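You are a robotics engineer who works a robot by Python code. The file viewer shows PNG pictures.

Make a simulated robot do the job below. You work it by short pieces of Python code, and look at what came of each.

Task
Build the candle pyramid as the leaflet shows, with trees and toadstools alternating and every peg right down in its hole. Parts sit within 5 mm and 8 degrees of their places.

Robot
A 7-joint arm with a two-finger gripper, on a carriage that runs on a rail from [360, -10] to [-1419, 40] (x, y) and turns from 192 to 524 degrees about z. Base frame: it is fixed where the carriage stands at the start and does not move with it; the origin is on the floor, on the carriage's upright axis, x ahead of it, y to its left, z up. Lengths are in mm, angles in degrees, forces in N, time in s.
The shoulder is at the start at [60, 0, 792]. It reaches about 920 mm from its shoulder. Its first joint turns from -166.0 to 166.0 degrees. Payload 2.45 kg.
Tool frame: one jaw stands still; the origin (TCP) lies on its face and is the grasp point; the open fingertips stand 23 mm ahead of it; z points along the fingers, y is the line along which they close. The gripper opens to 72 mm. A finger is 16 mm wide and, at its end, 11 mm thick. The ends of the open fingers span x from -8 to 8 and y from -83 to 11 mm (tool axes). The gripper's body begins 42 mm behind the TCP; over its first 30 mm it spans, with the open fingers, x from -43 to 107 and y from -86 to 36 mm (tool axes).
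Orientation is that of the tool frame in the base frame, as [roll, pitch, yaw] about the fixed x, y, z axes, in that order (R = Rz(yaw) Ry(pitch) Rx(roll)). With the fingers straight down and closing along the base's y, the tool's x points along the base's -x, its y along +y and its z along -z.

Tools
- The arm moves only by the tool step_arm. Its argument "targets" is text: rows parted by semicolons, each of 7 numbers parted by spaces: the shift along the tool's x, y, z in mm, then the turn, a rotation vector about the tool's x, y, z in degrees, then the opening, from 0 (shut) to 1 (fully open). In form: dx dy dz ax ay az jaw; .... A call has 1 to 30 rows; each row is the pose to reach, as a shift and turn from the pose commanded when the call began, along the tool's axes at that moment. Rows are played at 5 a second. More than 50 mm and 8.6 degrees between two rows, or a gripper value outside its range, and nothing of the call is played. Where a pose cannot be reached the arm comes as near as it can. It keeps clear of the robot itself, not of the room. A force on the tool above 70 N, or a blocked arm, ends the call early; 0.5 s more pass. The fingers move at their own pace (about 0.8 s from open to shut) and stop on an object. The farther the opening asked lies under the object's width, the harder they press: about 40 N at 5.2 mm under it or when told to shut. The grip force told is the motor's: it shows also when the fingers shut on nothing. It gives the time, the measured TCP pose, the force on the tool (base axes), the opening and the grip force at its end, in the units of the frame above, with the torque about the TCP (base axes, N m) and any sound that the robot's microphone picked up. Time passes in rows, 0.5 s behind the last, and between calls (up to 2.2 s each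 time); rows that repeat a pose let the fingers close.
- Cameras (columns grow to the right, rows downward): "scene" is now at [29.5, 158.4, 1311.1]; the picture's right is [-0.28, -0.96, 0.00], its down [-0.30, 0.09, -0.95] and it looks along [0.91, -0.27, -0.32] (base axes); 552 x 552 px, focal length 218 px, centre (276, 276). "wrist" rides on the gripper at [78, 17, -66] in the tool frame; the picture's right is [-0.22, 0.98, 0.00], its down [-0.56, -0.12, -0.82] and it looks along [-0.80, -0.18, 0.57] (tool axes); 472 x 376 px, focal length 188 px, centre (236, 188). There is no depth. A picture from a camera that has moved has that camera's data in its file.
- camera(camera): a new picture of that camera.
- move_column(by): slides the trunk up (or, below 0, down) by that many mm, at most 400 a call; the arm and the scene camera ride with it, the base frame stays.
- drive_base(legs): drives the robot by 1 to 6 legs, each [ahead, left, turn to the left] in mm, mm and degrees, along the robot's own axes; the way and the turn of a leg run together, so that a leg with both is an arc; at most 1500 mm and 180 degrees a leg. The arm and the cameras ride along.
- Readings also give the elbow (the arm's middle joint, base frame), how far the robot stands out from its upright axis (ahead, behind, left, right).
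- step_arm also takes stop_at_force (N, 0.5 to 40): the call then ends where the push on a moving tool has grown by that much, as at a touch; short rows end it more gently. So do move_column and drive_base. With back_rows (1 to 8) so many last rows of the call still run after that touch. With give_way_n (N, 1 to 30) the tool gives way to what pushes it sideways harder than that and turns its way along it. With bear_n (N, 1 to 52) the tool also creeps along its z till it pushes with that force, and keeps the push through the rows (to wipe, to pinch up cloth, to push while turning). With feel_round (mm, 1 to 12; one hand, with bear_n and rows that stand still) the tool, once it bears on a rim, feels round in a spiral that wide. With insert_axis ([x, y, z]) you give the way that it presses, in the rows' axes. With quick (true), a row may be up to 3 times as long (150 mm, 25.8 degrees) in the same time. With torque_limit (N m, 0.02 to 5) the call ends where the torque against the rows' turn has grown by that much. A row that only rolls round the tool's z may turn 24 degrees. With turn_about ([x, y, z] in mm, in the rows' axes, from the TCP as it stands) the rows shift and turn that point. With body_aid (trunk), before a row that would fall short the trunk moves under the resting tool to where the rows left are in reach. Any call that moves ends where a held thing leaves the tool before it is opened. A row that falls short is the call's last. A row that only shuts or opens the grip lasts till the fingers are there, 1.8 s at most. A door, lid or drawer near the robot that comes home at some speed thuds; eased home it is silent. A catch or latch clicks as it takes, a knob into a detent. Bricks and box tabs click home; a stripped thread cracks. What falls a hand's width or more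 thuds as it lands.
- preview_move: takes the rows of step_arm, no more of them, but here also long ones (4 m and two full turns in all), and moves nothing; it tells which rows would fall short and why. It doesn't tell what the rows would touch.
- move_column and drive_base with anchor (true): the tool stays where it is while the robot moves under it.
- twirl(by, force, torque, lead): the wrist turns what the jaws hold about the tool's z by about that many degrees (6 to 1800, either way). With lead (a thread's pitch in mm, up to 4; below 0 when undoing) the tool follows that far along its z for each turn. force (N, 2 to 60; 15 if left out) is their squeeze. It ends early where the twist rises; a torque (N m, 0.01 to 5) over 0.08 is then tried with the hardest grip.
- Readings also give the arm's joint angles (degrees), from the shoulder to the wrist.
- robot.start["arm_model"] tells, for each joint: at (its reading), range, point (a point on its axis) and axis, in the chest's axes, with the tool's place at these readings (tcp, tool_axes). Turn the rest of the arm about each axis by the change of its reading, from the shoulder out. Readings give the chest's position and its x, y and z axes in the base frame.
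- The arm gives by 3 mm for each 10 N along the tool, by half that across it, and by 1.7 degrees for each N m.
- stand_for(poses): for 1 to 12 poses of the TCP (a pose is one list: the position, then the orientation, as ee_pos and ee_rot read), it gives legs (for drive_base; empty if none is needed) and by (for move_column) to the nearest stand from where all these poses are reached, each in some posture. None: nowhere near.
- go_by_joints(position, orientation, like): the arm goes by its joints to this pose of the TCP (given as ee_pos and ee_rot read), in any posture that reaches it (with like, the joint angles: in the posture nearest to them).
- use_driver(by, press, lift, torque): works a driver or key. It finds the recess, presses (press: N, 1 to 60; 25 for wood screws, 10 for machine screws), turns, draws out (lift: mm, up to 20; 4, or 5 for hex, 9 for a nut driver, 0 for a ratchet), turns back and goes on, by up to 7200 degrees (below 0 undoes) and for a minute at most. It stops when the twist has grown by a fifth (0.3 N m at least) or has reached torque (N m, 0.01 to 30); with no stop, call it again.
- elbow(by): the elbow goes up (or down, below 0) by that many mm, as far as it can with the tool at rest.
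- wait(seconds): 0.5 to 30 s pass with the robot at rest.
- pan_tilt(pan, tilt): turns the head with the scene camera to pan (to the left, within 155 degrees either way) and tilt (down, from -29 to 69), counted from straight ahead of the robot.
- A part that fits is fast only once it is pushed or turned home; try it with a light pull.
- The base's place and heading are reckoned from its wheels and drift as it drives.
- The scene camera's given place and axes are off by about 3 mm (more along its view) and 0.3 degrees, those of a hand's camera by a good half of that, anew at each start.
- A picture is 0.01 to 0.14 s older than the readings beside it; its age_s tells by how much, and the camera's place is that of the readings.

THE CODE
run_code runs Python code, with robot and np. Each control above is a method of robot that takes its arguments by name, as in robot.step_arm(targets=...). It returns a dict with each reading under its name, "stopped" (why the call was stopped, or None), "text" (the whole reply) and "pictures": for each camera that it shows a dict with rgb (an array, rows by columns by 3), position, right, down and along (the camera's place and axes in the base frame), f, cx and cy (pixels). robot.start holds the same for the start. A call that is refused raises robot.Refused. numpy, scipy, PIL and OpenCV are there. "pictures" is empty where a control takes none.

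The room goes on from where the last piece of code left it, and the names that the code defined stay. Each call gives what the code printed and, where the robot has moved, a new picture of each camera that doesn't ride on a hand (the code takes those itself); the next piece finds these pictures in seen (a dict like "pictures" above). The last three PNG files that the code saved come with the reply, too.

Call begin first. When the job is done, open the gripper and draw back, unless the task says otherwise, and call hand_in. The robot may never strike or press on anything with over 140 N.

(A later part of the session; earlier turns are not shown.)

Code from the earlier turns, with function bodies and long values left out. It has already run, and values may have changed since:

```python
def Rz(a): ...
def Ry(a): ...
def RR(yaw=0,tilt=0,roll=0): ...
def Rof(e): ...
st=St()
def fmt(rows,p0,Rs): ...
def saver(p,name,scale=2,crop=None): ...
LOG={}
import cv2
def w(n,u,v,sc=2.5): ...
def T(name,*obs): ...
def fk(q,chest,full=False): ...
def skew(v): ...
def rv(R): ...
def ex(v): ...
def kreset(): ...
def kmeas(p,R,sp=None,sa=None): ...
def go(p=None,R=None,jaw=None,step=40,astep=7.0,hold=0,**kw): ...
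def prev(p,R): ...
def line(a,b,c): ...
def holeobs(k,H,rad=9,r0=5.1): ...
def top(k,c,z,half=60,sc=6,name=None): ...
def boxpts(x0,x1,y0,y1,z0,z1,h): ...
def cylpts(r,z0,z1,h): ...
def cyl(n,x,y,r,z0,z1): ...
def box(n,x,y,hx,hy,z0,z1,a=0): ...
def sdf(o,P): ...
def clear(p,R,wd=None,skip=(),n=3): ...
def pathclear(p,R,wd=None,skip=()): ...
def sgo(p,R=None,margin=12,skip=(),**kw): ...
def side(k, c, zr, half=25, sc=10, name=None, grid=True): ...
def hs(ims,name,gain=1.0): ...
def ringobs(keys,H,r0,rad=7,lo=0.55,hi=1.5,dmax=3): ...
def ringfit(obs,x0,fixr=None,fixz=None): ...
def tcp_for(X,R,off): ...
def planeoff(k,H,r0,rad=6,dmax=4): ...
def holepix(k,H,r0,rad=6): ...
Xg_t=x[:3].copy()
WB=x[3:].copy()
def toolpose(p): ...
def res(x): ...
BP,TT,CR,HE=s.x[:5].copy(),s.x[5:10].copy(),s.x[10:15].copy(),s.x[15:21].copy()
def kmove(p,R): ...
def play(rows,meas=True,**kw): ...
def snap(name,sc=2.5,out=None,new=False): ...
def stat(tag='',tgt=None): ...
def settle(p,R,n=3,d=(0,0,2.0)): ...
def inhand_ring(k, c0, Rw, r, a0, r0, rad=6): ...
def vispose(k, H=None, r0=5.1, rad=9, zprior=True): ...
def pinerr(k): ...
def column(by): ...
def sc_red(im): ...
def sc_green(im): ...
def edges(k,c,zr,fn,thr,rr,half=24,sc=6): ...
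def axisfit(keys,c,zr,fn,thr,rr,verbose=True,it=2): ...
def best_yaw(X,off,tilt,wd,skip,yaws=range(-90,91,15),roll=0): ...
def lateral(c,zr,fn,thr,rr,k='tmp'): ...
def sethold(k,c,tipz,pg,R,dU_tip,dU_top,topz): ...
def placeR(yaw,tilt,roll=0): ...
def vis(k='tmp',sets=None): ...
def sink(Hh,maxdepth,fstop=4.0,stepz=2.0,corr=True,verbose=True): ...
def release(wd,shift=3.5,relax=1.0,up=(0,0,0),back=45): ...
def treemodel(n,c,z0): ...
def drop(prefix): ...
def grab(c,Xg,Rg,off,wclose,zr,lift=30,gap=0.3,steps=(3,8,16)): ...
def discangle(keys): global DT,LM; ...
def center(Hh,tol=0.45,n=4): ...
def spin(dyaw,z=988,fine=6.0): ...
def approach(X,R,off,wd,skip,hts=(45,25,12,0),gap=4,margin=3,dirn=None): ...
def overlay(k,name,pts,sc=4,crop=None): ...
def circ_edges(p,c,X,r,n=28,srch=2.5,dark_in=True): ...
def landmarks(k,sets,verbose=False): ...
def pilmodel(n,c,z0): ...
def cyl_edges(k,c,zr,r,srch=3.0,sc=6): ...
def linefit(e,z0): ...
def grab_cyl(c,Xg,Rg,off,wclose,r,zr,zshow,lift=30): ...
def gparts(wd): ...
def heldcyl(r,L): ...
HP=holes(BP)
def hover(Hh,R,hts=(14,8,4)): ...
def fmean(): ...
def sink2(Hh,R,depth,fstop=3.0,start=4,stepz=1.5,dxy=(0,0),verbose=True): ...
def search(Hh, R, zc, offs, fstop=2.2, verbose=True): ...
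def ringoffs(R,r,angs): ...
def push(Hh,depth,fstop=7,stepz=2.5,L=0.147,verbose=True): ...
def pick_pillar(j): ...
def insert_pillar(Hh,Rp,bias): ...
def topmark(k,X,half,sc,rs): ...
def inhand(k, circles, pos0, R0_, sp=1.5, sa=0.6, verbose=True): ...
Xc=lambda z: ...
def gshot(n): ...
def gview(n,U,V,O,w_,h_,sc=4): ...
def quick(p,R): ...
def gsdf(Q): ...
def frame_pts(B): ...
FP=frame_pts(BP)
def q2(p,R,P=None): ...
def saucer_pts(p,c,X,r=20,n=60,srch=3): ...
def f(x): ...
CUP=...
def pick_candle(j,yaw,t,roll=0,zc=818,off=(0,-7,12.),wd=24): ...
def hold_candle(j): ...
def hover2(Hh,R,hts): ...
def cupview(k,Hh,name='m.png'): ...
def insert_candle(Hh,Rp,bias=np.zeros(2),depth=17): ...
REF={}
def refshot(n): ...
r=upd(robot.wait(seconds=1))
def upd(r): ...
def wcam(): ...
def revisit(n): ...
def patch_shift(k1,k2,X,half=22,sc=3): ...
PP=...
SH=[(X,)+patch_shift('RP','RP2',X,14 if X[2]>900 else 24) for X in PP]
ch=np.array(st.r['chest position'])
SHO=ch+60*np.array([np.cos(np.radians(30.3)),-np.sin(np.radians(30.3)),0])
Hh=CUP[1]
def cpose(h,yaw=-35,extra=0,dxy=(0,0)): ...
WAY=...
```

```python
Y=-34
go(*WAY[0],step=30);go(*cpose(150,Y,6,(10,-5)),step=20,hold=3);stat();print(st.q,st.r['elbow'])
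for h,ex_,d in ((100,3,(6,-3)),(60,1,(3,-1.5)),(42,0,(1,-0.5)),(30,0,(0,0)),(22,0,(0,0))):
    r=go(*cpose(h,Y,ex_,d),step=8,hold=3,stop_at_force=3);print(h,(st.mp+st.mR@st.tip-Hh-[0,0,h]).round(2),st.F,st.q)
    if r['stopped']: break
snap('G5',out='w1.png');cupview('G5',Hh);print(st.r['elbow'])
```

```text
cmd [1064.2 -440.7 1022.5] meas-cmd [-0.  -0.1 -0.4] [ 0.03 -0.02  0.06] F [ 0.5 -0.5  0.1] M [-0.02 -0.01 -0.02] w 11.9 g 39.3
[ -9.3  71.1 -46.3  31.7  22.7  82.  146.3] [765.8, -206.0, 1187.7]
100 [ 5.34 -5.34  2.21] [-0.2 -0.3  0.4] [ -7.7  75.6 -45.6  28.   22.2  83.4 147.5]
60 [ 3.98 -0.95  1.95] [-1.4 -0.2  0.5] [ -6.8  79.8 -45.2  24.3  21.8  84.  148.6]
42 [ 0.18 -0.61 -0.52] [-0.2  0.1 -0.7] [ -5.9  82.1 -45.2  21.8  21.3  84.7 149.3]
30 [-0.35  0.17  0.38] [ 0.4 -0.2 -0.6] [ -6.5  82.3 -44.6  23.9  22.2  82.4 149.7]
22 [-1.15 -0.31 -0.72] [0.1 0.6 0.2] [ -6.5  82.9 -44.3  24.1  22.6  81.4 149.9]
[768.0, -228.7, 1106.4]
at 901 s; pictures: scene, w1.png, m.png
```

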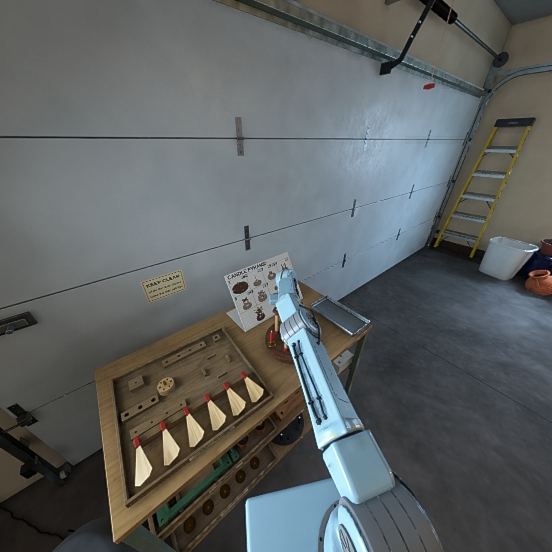

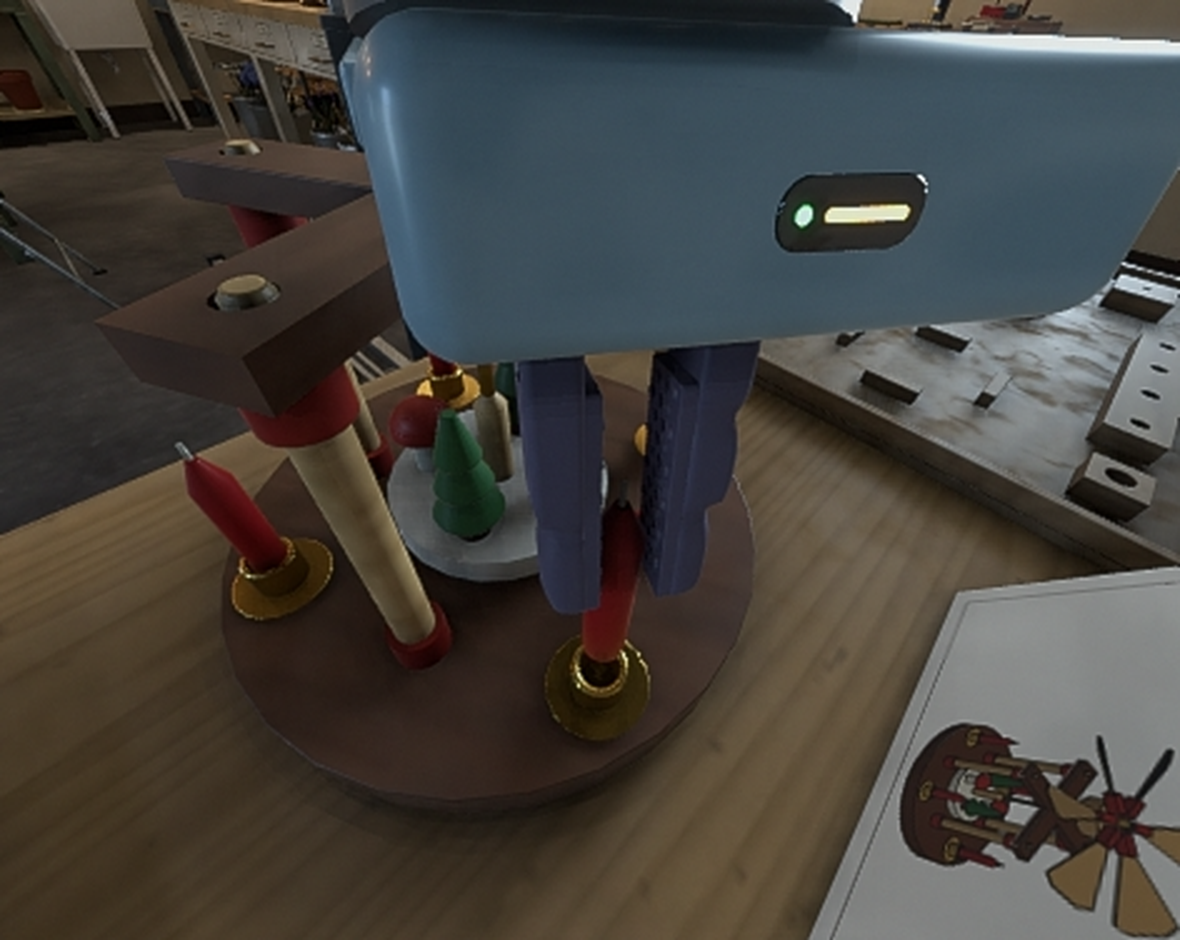

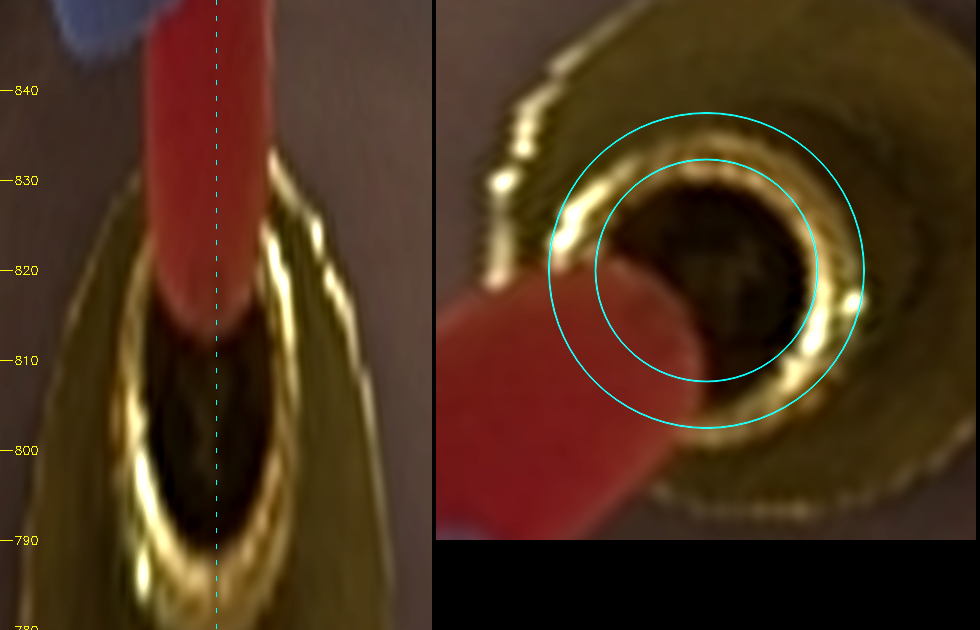

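```python
bias=np.array([-0.9,0.2])
ims=[]
for h in (15,9,5):
    r=go(*cpose(h,Y,0,bias),step=8,hold=3,stop_at_force=3);print(h,(st.mp+st.mR@st.tip-Hh-[0,0,h]).round(2),st.F,st.M)
    p=snap('G5');p['fix']=(0.5*(st.cp+st.mp),st.mR.copy());im=topmark('G5',Hh,16,13,(7.4,10.5))
    ims.append(im)
    if r['stopped']: break
hs(ims,'m.png',1.5);side('G5',Hh,(775,840),22,9,'m2.png');
```

```text
15 [-0.88  0.82  0.03] [-0.8  0.6 -0.6] [ 0.04  0.   -0.02]
9 [-0.96  0.81 -0.06] [ 0.3 -0.3 -1.3] [ 0.    0.01 -0.05]
5 [-0.61  0.36  0.84] [ 0.2 -0.2 -0.4] [ 0.01 -0.04 -0.01]
at 904 s; pictures: scene, m.png, m2.png
```

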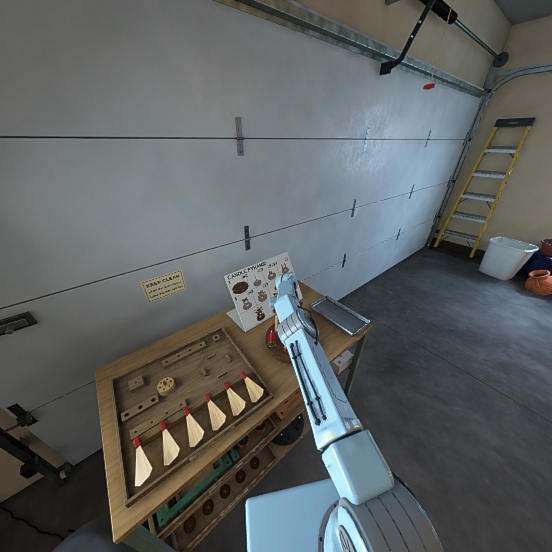

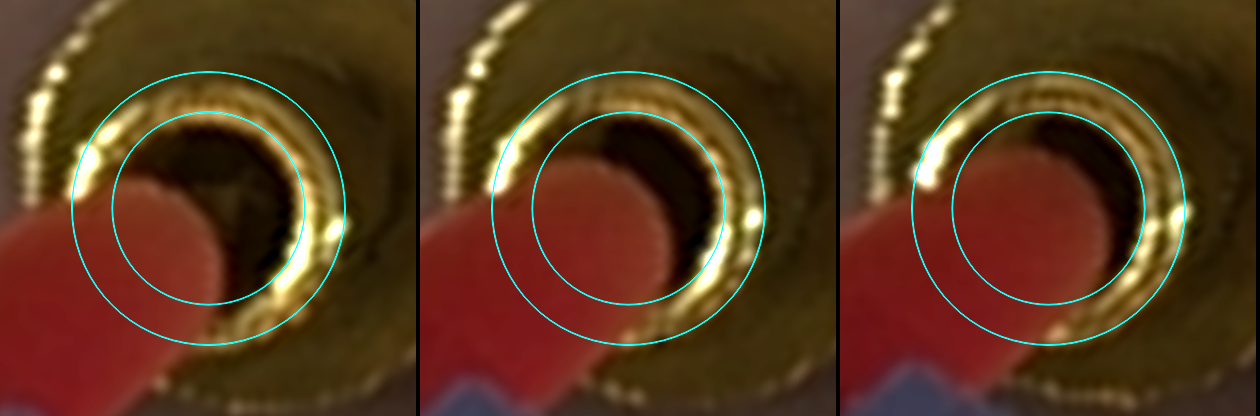

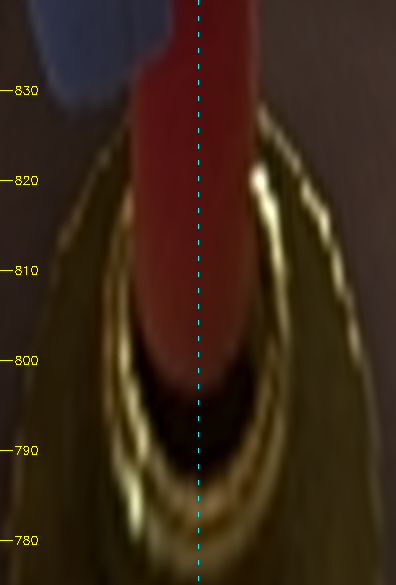

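```python
bias=np.array([-0.5,0.2]);Rp=cpose(0,Y)[1]
h,e=sink2(Hh,Rp,11,2.2,start=3,dxy=bias)
snap('G6',out='w1.png');
```

```text
3 [-1.4 -0.5  2.8] F [-0.1  0.   0.2] M [ 0.02 -0.01  0.  ]
1.5 [ 1.  -0.9  2.3] F [-0.2  0.6 -0.7] M [ 0.04 -0.01  0.  ]
0.0 [ 0.8 -0.3  0.2] F [-1.1  0.6  1. ] M [0.06 0.01 0.03]
-1.5 [-0.7 -1.  -2.7] F [-1.8  0.8  0.2] M [0.07 0.11 0.04]
-3.0 [ 0.2 -0.8 -3. ] F [-1.  -0.3 -0.2] M [-0.01  0.04 -0.04]
-4.5 [ 0.3  0.2 -5.1] F [-0.3  0.1  0.2] M [-0.02  0.01 -0.02]
-6.0 [-0.1  0.3 -4.7] F [-0.7 -1.7  1.4] M [-0.11  0.09 -0.01]
-8.5 [-0.6  0.  -9.8] F [-0.6 -1.4 -0.9] M [-0.09  0.11  0.02]
-11.0 [ -0.6  -0.  -11.6] F [-0.3 -0.6  0.2] M [-0.06  0.08  0.02]
-13.5 [  0.6  -0.6 -12.5] F [-0.9  0.4  1.7] M [0.   0.   0.02]
at 913 s; pictures: scene, w1.png
```

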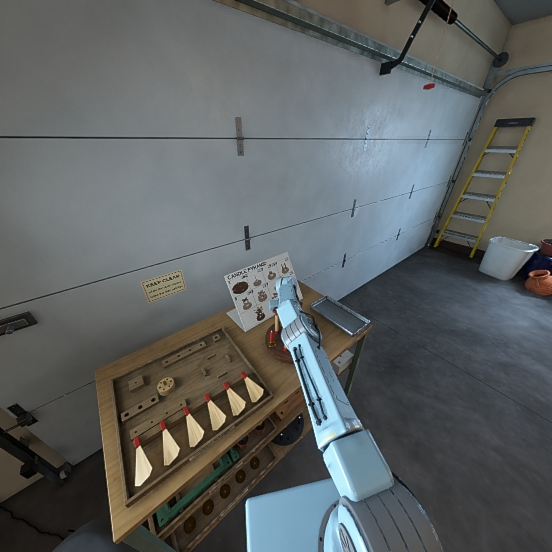

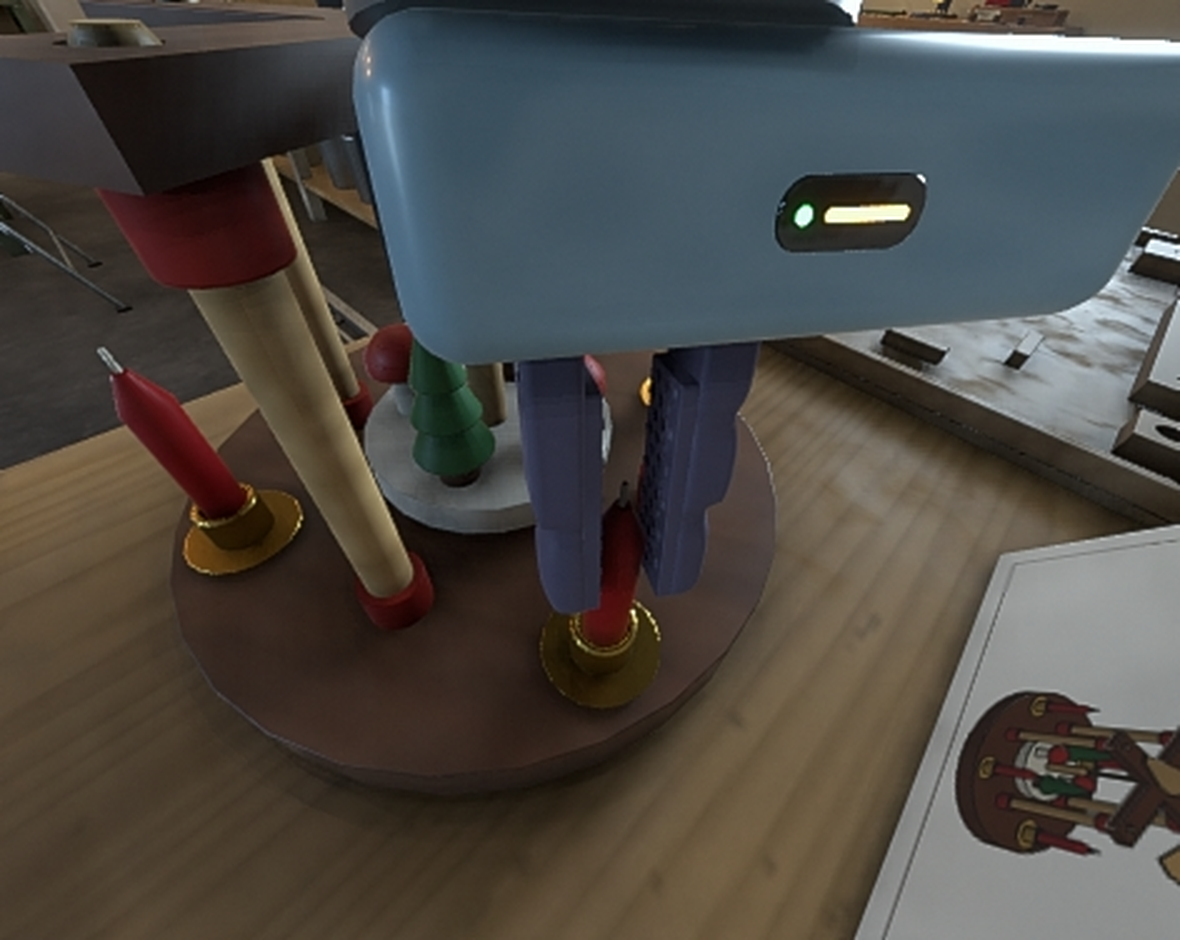

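```python
import inspect
print(st.cp, st.mp, st.F, Hh, Y, bias, WAY)
stat()
```

```text
[1060.08797313 -439.44158846  862.32545355] [1061.03449047 -439.95398881  863.33393243] [-0.9  0.4  1.7] [1063.37620021 -434.29694604  806.        ] -34 [-0.5  0.2] [(array([1020., -375., 1075.]), array([[ 0.80296477, -0.5       ,  0.32441883],
       [-0.46359193, -0.8660254 , -0.1873033 ],
       [ 0.37460659,  0.        , -0.92718385]])), (array([1064.15645011, -440.154987  , 1025.46801211]), array([[ 0.7830757 , -0.57396625,  0.23948947],
       [-0.5472043 , -0.8188658 , -0.17328086],
       [ 0.2955671 ,  0.00464237, -0.9553107 ]])), (array([1063.14254653, -440.24587423,  975.74231224]), array([[ 0.79467452, -0.57376668,  0.19820243],
       [-0.55532588, -0.81900554, -0.14437137],
       [ 0.24516437,  0.00466131, -0.96947032]])), (array([1062.13804338, -440.14313617,  935.81900451]), array([[ 0.8011995 , -0.5736333 ,  0.17036488],
       [-0.55989473, -0.81909893, -0.12487931],
       [ 0.21118062,  0.00466684, -0.97743591]])), (array([1060.13631017, -439.34213009,  905.82545355]), array([[ 0.80409663, -0.57356657,  0.15636494],
       [-0.56192332, -0.81914565, -0.11507644],
       [ 0.19408966,  0.00466747, -0.98097269]])), (array([1060.13631017, -439.34213009,  875.82545355]), array([[ 0.80409663, -0.57356657,  0.15636494],
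       [-0.56192332, -0.81914565, -0.11507644],
       [ 0.19408966,  0.00466747, -0.98097269]])), (array([1060.13631017, -439.34213009,  862.82545355]), array([[ 0.80409663, -0.57356657,  0.15636494],
       [-0.56192332, -0.81914565, -0.11507644],
       [ 0.19408966,  0.00466747, -0.98097269]]))]
 cmd [1060.1 -439.4  862.3] meas-cmd [ 0.9 -0.5  1. ] [-0.03  0.17 -0.1 ] F [-0.9  0.4  1.7] M [0.   0.   0.02] w 11.9 g 39.8
at 913 s; pictures: none, as the robot has not moved
```

```python
go(st.cp+[0,0,-1.0],hold=3,meas=False);stat('push');print((st.mp+st.mR@st.tip-Hh).round(2))
if st.F[2]<2.5:
    go(st.cp+[0,0,-0.8],hold=3,meas=False);stat('push');print((st.mp+st.mR@st.tip-Hh).round(2))
```

```text
push cmd [1060.1 -439.4  861.3] meas-cmd [ 0.9 -0.5  2. ] [-0.03  0.15 -0.1 ] F [-0.7 -0.1  4.1] M [ 0.04  0.02 -0.01] w 11.9 g 39.3
[  0.53  -0.61 -12.51]
at 914 s; pictures: scene
```

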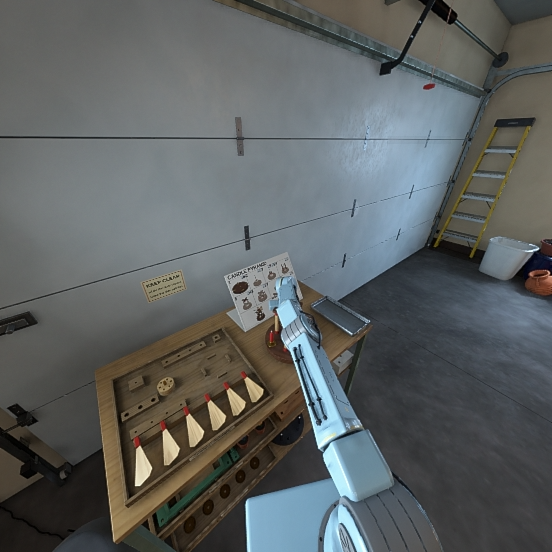

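```python
go(st.cp+[0,0,1.5],hold=2,meas=False);stat('relax')
st.held=None
go(jaw=22/71.8,hold=3,meas=False);stat('open')
go(st.cp+st.cR@np.array([0,1.0,0]),hold=2,meas=False);stat('shift');snap('rel')
sh=st.cR@np.array([0,1.0,0]);sh[2]=0
for h in (-6,2,12,22):
    p,R=cpose(h,Y,0,bias)
    r=go(p+sh,R,step=5,hold=1,stop_at_force=4);stat(str(h))
    if r['stopped']: break
snap('c1a',out='a.png')
```

```text
relax cmd [1060.1 -439.4  862.8] meas-cmd [ 0.9 -0.5  0.5] [-0.03  0.16 -0.1 ] F [ 0.5 -0.3  3. ] M [0.01 0.   0.04] w 11.9 g 40.1
open cmd [1060.1 -439.4  862.8] meas-cmd [ 0.2 -0.5 -0.9] [-0.03  0.15 -0.12] F [ 0.5 -0.2 -1.2] M [-0.02  0.02  0.02] w 22.2 g 0.1
shift cmd [1059.5 -440.3  862.8] meas-cmd [ 1.1 -0.9 -1.2] [-0.04  0.14 -0.13] F [0.6 0.4 0.3] M [-0.04  0.02 -0.03] w 22.2 g 0.0
-6 cmd [1059.2 -440.4  869.5] meas-cmd [ 0.1 -0.4 -0.3] [-0.03  0.09 -0.04] F [ 0.5  0.5 -0.5] M [-0.02  0.01  0.02] w 22.2 g 0.1
2 cmd [1059.  -440.5  877.9] meas-cmd [-0.2 -0.8  0.2] [-0.03  0.09 -0.07] F [-0.9 -0.7  1.4] M [0. 0. 0.] w 22.2 g 0.0
12 cmd [1059.6 -440.1  887.9] meas-cmd [ 0.8 -0.2  0.2] [-0.    0.07  0.3 ] F [0.3 0.9 0.2] M [ 0.01  0.02 -0.01] w 22.2 g 0.0
22 cmd [1059.  -439.8  897.8] meas-cmd [-0.4  0.3 -0.1] [-0.05  0.06  0.31] F [0.1 1.  1.3] M [0.   0.   0.01] w 22.2 g 0.1
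at 920 s; pictures: scene, a.png
```

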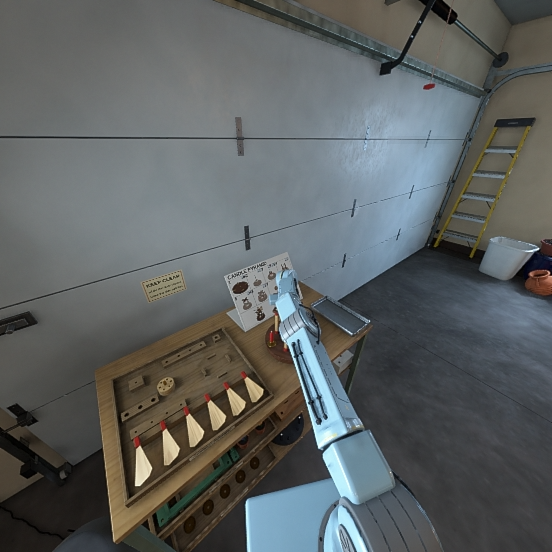

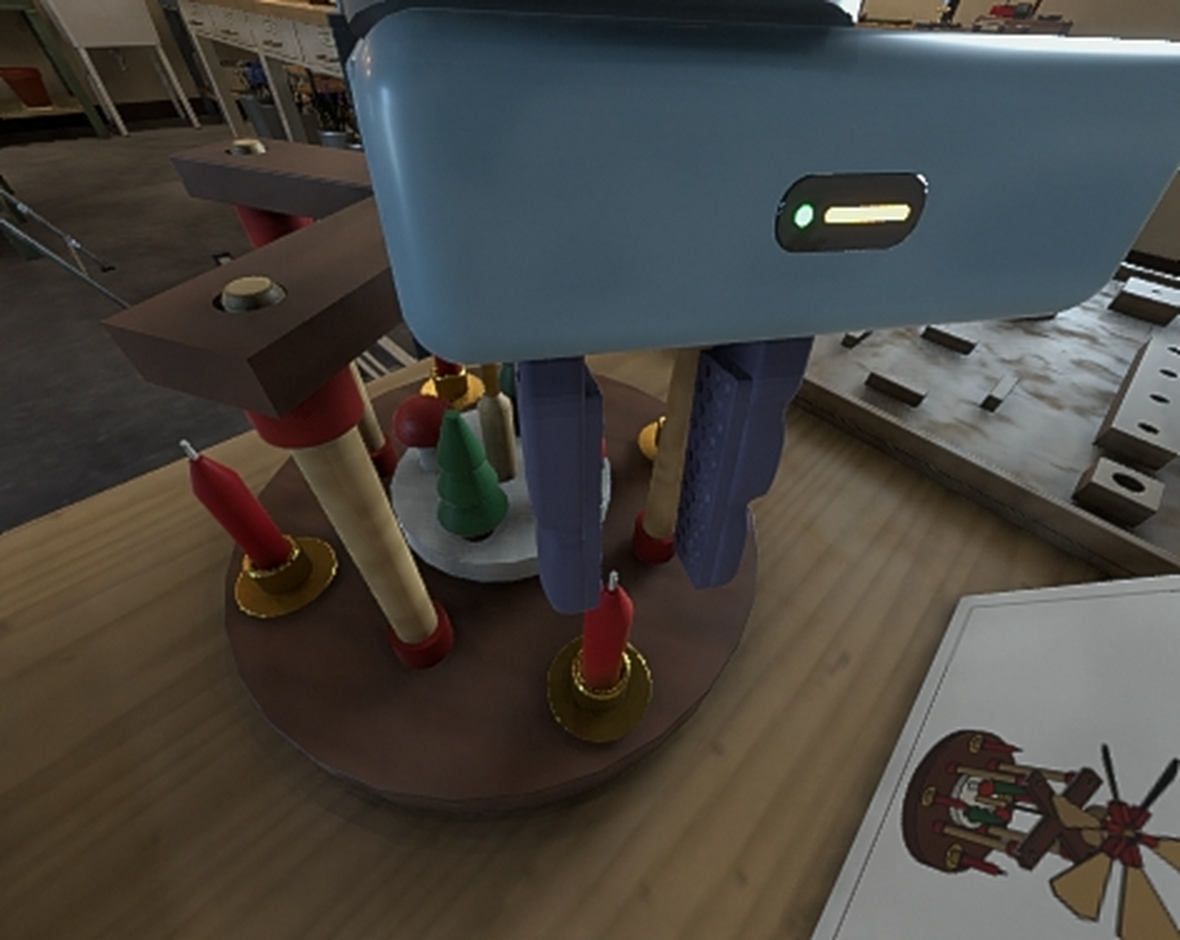

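```python
cyl('C1',*CUP[1][:2],7,800,873)
a=side('c1a',CUP[1],(785,885),25,7); b=side('c1a',CUP[2],(785,885),25,7)
for (h,e,d) in [(42,0,(0,0)),(60,1,(3,-1.5)),(100,3,(6,-3)),(150,6,(10,-5))]:
    p,R=cpose(h,Y,e,d)
    r=go(p,R,step=10,hold=1,stop_at_force=4);stat(str(h))
    if r['stopped']: break
    snap('c1_%d'%h)
c=side('c1_60',CUP[1],(785,885),25,7)
hs([a,b,c],'m.png',1.6)
go(*WAY[0],hold=3);stat();snap('c1e',out='a.png')
```

```text
42 cmd [1060.  -439.6  917.5] meas-cmd [-0.4 -0.3 -0.5] [ 0.05  0.04 -0.03] F [ 0.   0.2 -1.1] M [ 0.01  0.01 -0.01] w 22.2 g 0.0
60 cmd [1061.8 -440.5  935.8] meas-cmd [-0.5 -0.3 -0.1] [ 0.24 -0.17  0.02] F [0. 0. 0.] M [ 0.02 -0.02  0.04] w 22.2 g 0.0
100 cmd [1063.5 -440.6  975.4] meas-cmd [ 0.2 -0.1 -0.2] [ 0.07 -0.05 -0.02] F [-0.9  0.5 -0.9] M [0.   0.   0.02] w 22.2 g 0.0
150 cmd [1065.1 -439.9 1026.3] meas-cmd [0.4 0.1 0.3] [-0.16 -0.1  -0.01] F [ 0.1 -0.4  0.4] M [0.03 0.01 0.  ] w 22.2 g 0.0
 cmd [1017.9 -371.  1073.3] meas-cmd [-0.3  0.6 -0.3] [0.02 0.02 0.  ] F [-0.3 -0.3  0.1] M [-0.03 -0.01 -0.02] w 22.2 g 0.0
at 928 s; pictures: scene, m.png, a.png
```

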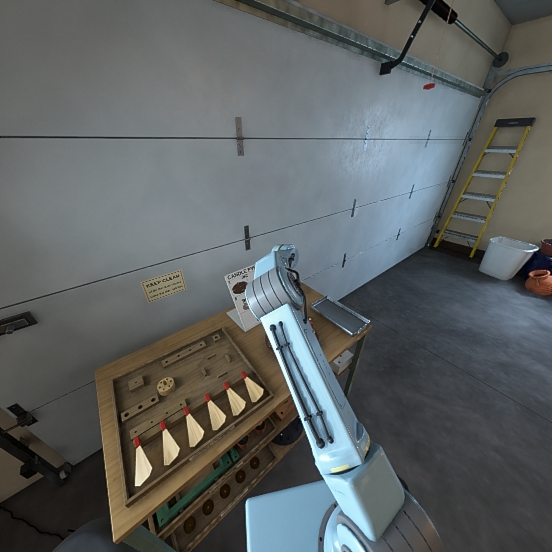

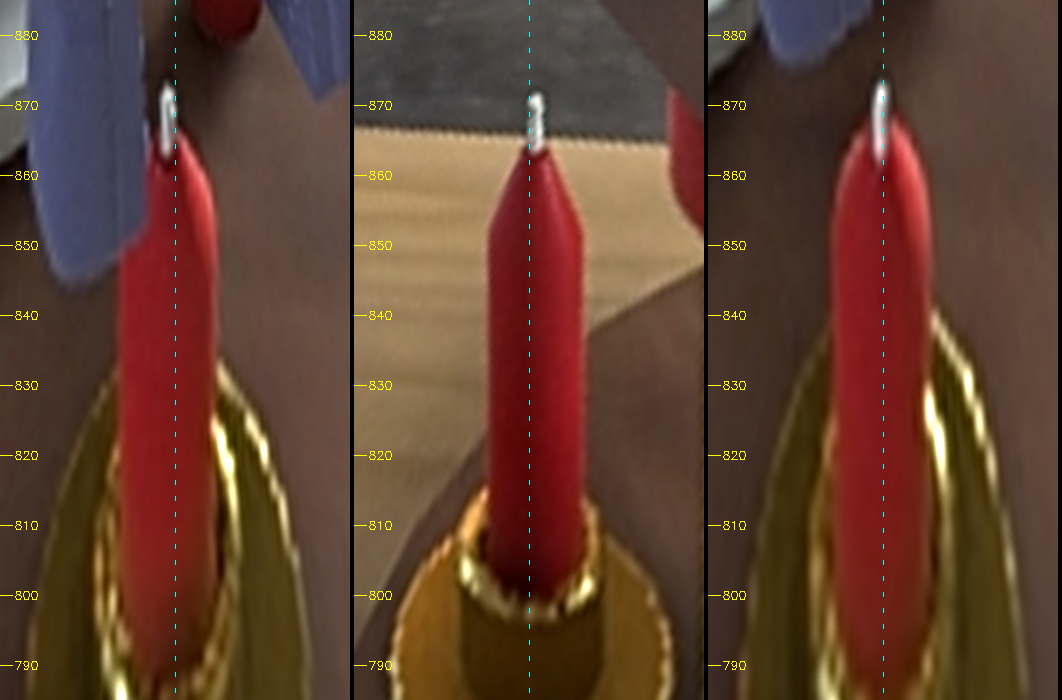

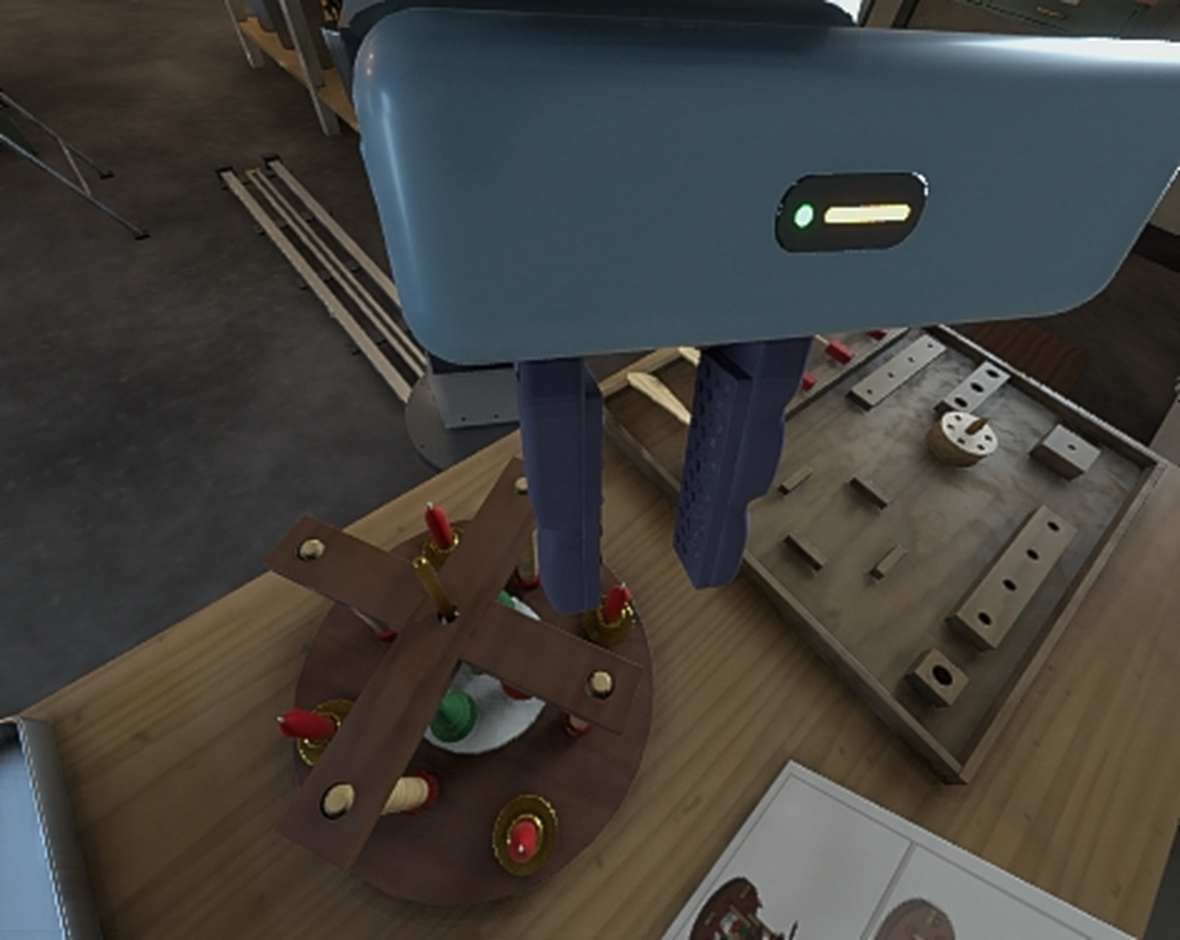

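```python
a=top('HB1',(1110.7,132.7),800,45,7);b=side('HB1',(1110.7,132.7),(750,840),45,7)
hs([a,b],'m.png',1.2)
saver(LOG['L4'],'a.png',3)
saver(LOG['F2'],'b.png',2.5)
print(st.q)
```

```text
[-23.9  52.  -45.   69.6  29.3  60.7 138.4]
at 928 s; pictures: m.png, a.png, b.png
```

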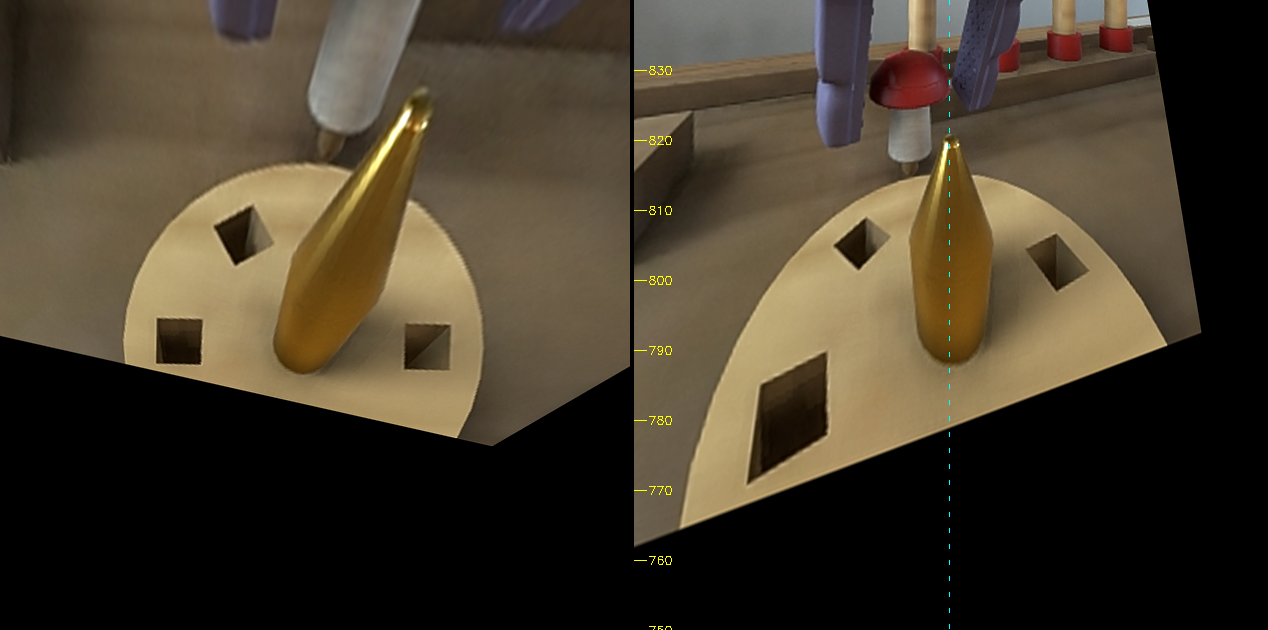

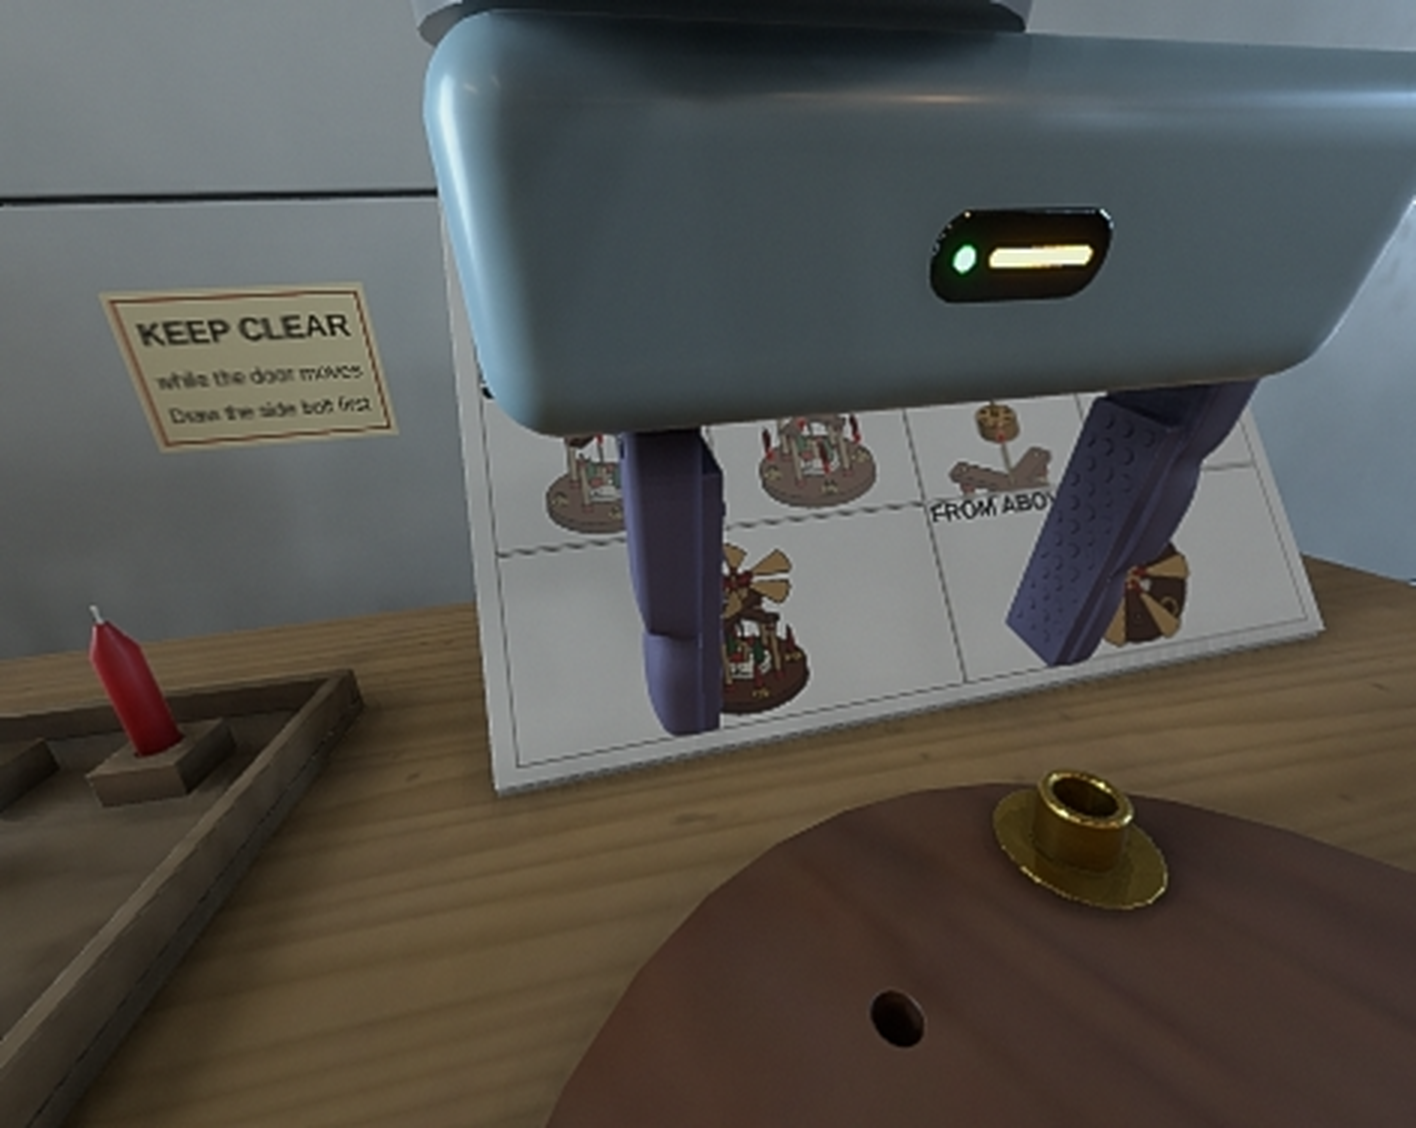

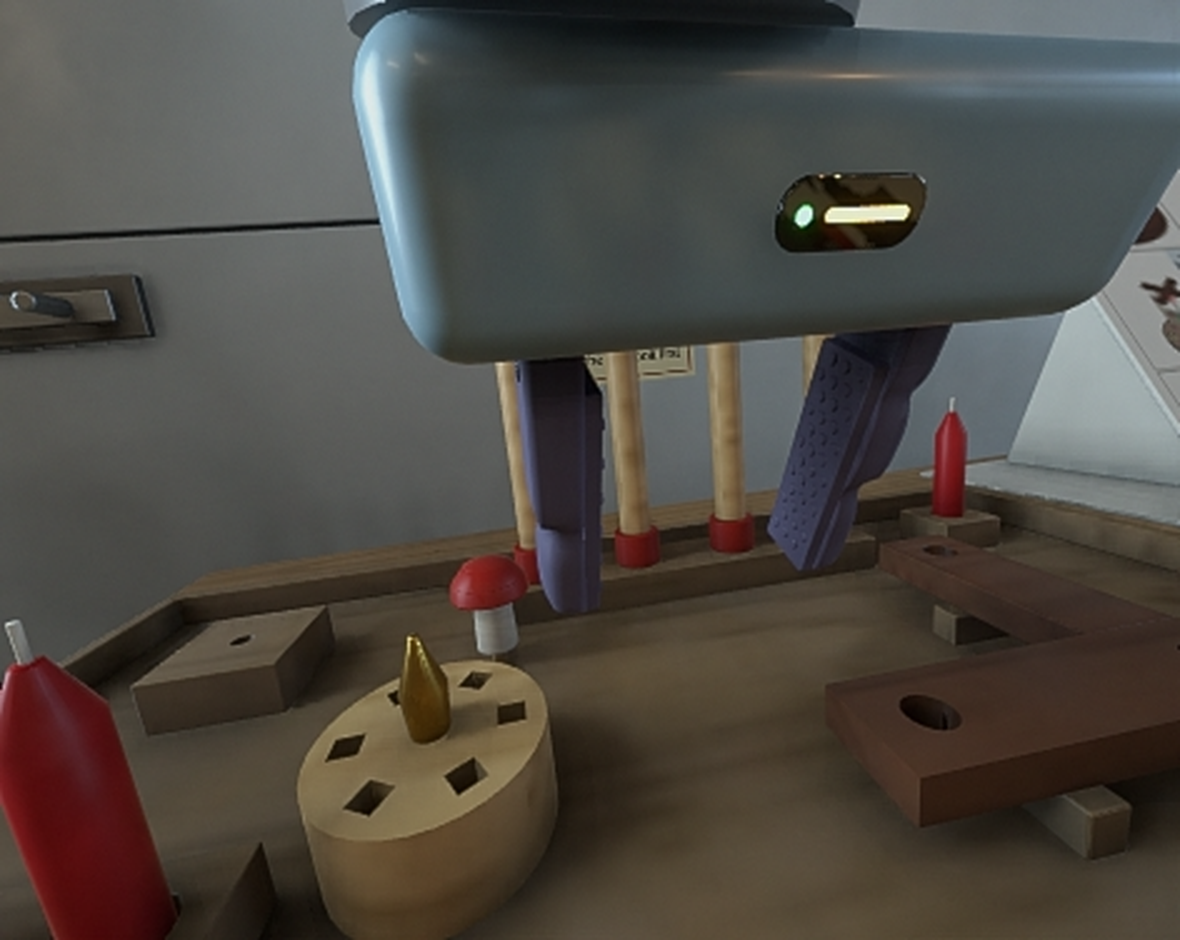

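```python
ST=np.r_[BP[:2],998.]
for i,y in enumerate((-30,20,70)):
    R=RR(y,0,180)
    if i==0: sgo(tcp_for(ST,R,(0,-26,75)),R,jaw=1.0,hold=2)
    sgo(tcp_for(ST,R,(0,-26,42)),R,jaw=1.0,hold=4,step=15,margin=10);stat();print(st.q)
    snap('SH%d'%i)
saver(LOG['SH0'],'a.png',2.5)
hs([side('SH%d'%i,BP,(915,1010),20,9) for i in range(3)],'m.png',1.6)
```

```text
cmd [ 953.4 -423.4 1039.7] meas-cmd [-0.3  0.1 -0.2] [0.02 0.06 0.02] F [ 0.2 -0.4  0.5] M [ 0.03  0.01 -0.02] w 71.6 g 0.0
[-12.4  59.1 -43.4  56.2  10.1  91.5 128.9]
 cmd [ 976.1 -425.7 1041.3] meas-cmd [ 0.  -0.   0.1] [ 0.    0.01 -0.03] F [-0.4  0.5 -0.8] M [0.03 0.01 0.01] w 71.6 g 0.1
[ -6.8  60.3 -31.   46.5  -1.1  93.9  86.3]
 cmd [ 992.9 -409.3 1041.1] meas-cmd [0.1 0.  0.1] [ 0.01 -0.01  0.03] F [-0.3 -0.9  1.6] M [ 0.   -0.01  0.  ] w 71.6 g 0.0
[ -4.7  59.6 -19.7  44.9 -10.2  92.8  42.3]
at 936 s; pictures: scene, a.png, m.png
```

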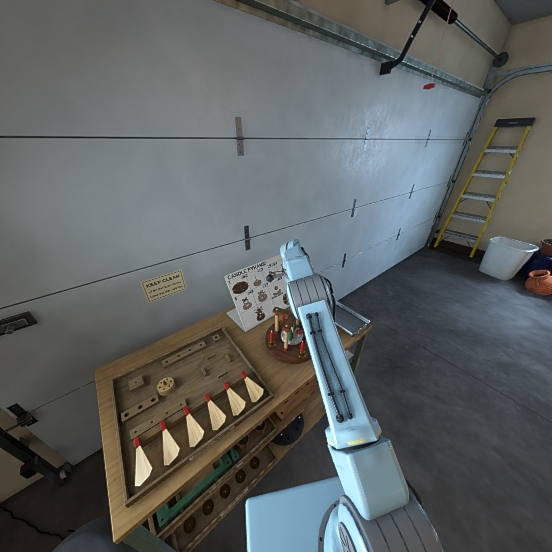

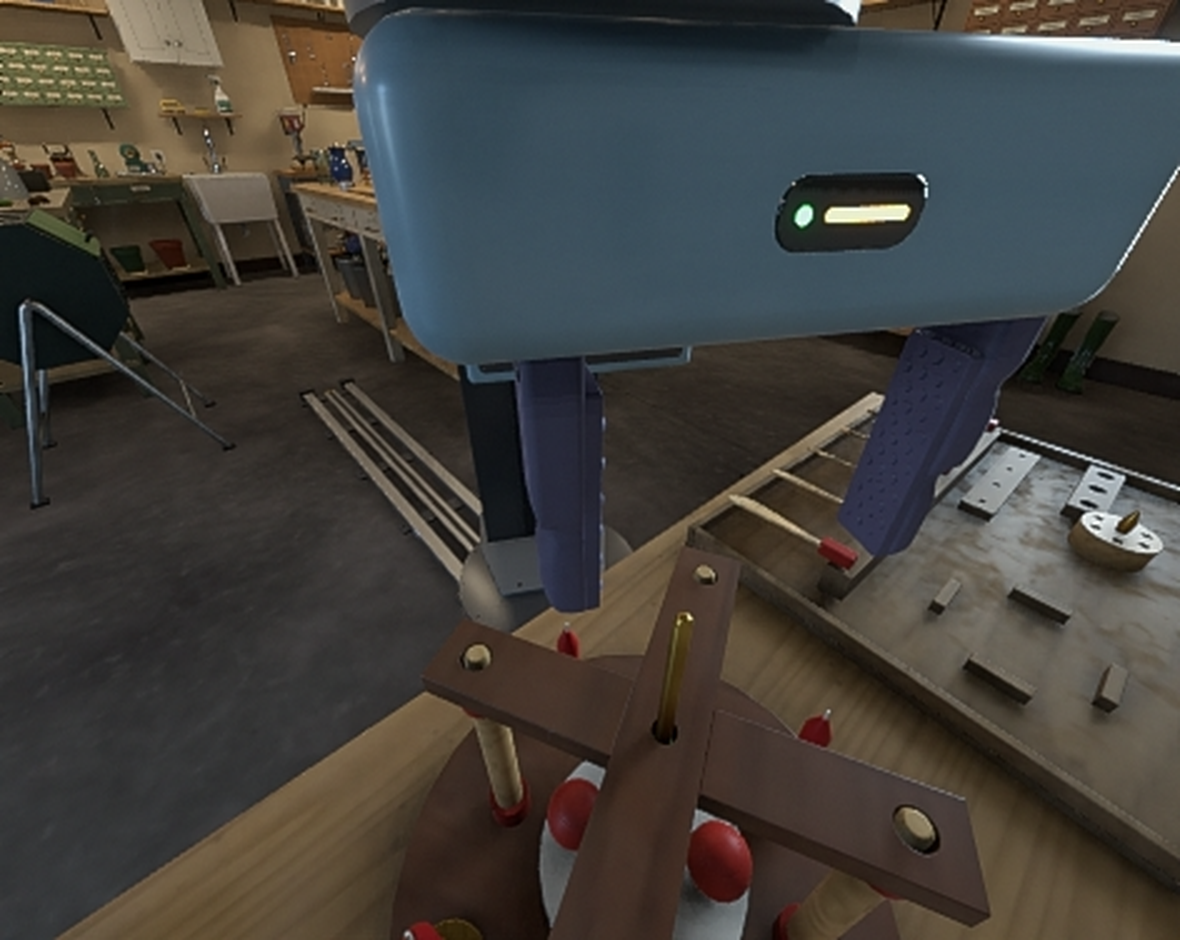

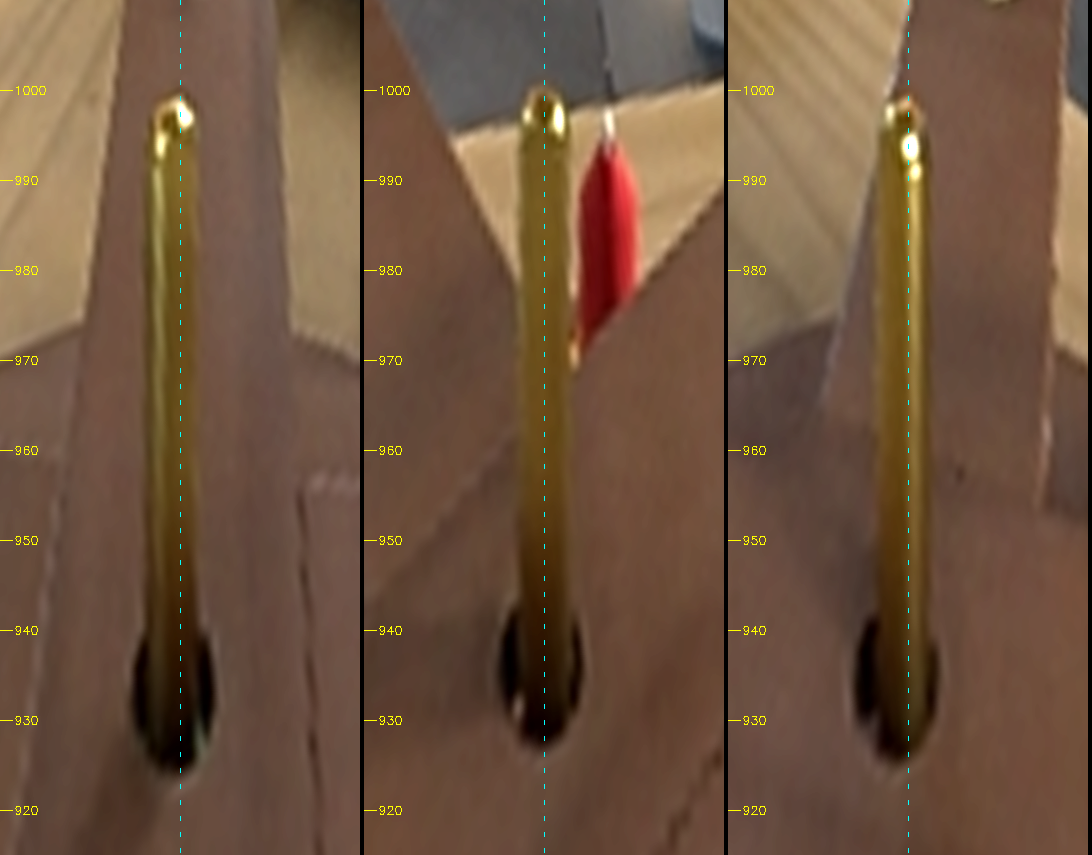

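```python
HUB=np.array([1110.7,132.7,795.])
sgo(st.cp+[0,0,35],RR(40,0,180),hold=1)
sgo([960,-200,1070],RR(20,8,180),hold=1)
sgo([1040,80,930],RR(10,15,180),hold=2);print(st.q,st.r['chest position'])
for i,(y,off) in enumerate([(15,(10,-26,70)),(55,(10,-26,70))]):
    R=RR(y,15,180)
    sgo(tcp_for(HUB,R,off),R,hold=4);stat();print(st.q,st.r['chest position'])
    snap('HU%d'%i)
saver(LOG['HU0'],'a.png',2.5)
hs([topmark('HU%d'%i,HUB,40,8,[26]) for i in range(2)],'m.png',1.2)
```

```text
[-59.8  55.6 -32.1  83.7  32.8  43.8 137.8] [358.6, -9.7, 1083.3]
 cmd [1090.7  100.   860. ] meas-cmd [ 0.  -0.1 -0. ] [ 0.06 -0.07 -0.01] F [0.  0.7 0.5] M [-0.02  0.    0.  ] w 71.6 g 0.0
[-55.8  67.7 -29.3  67.9  32.9  45.7 136.7] [358.6, -9.9, 1083.3]
 cmd [1115.7   93.8  861. ] meas-cmd [-0.  -0.2  0.1] [-0.01 -0.02 -0.01] F [ 0.3  0.3 -0.4] M [-0.01  0.03 -0.01] w 71.6 g 0.1
[-44.8  71.3 -16.5  53.1  19.   58.7  98.7] [358.6, -9.9, 1083.3]
at 945 s; pictures: scene, a.png, m.png
```

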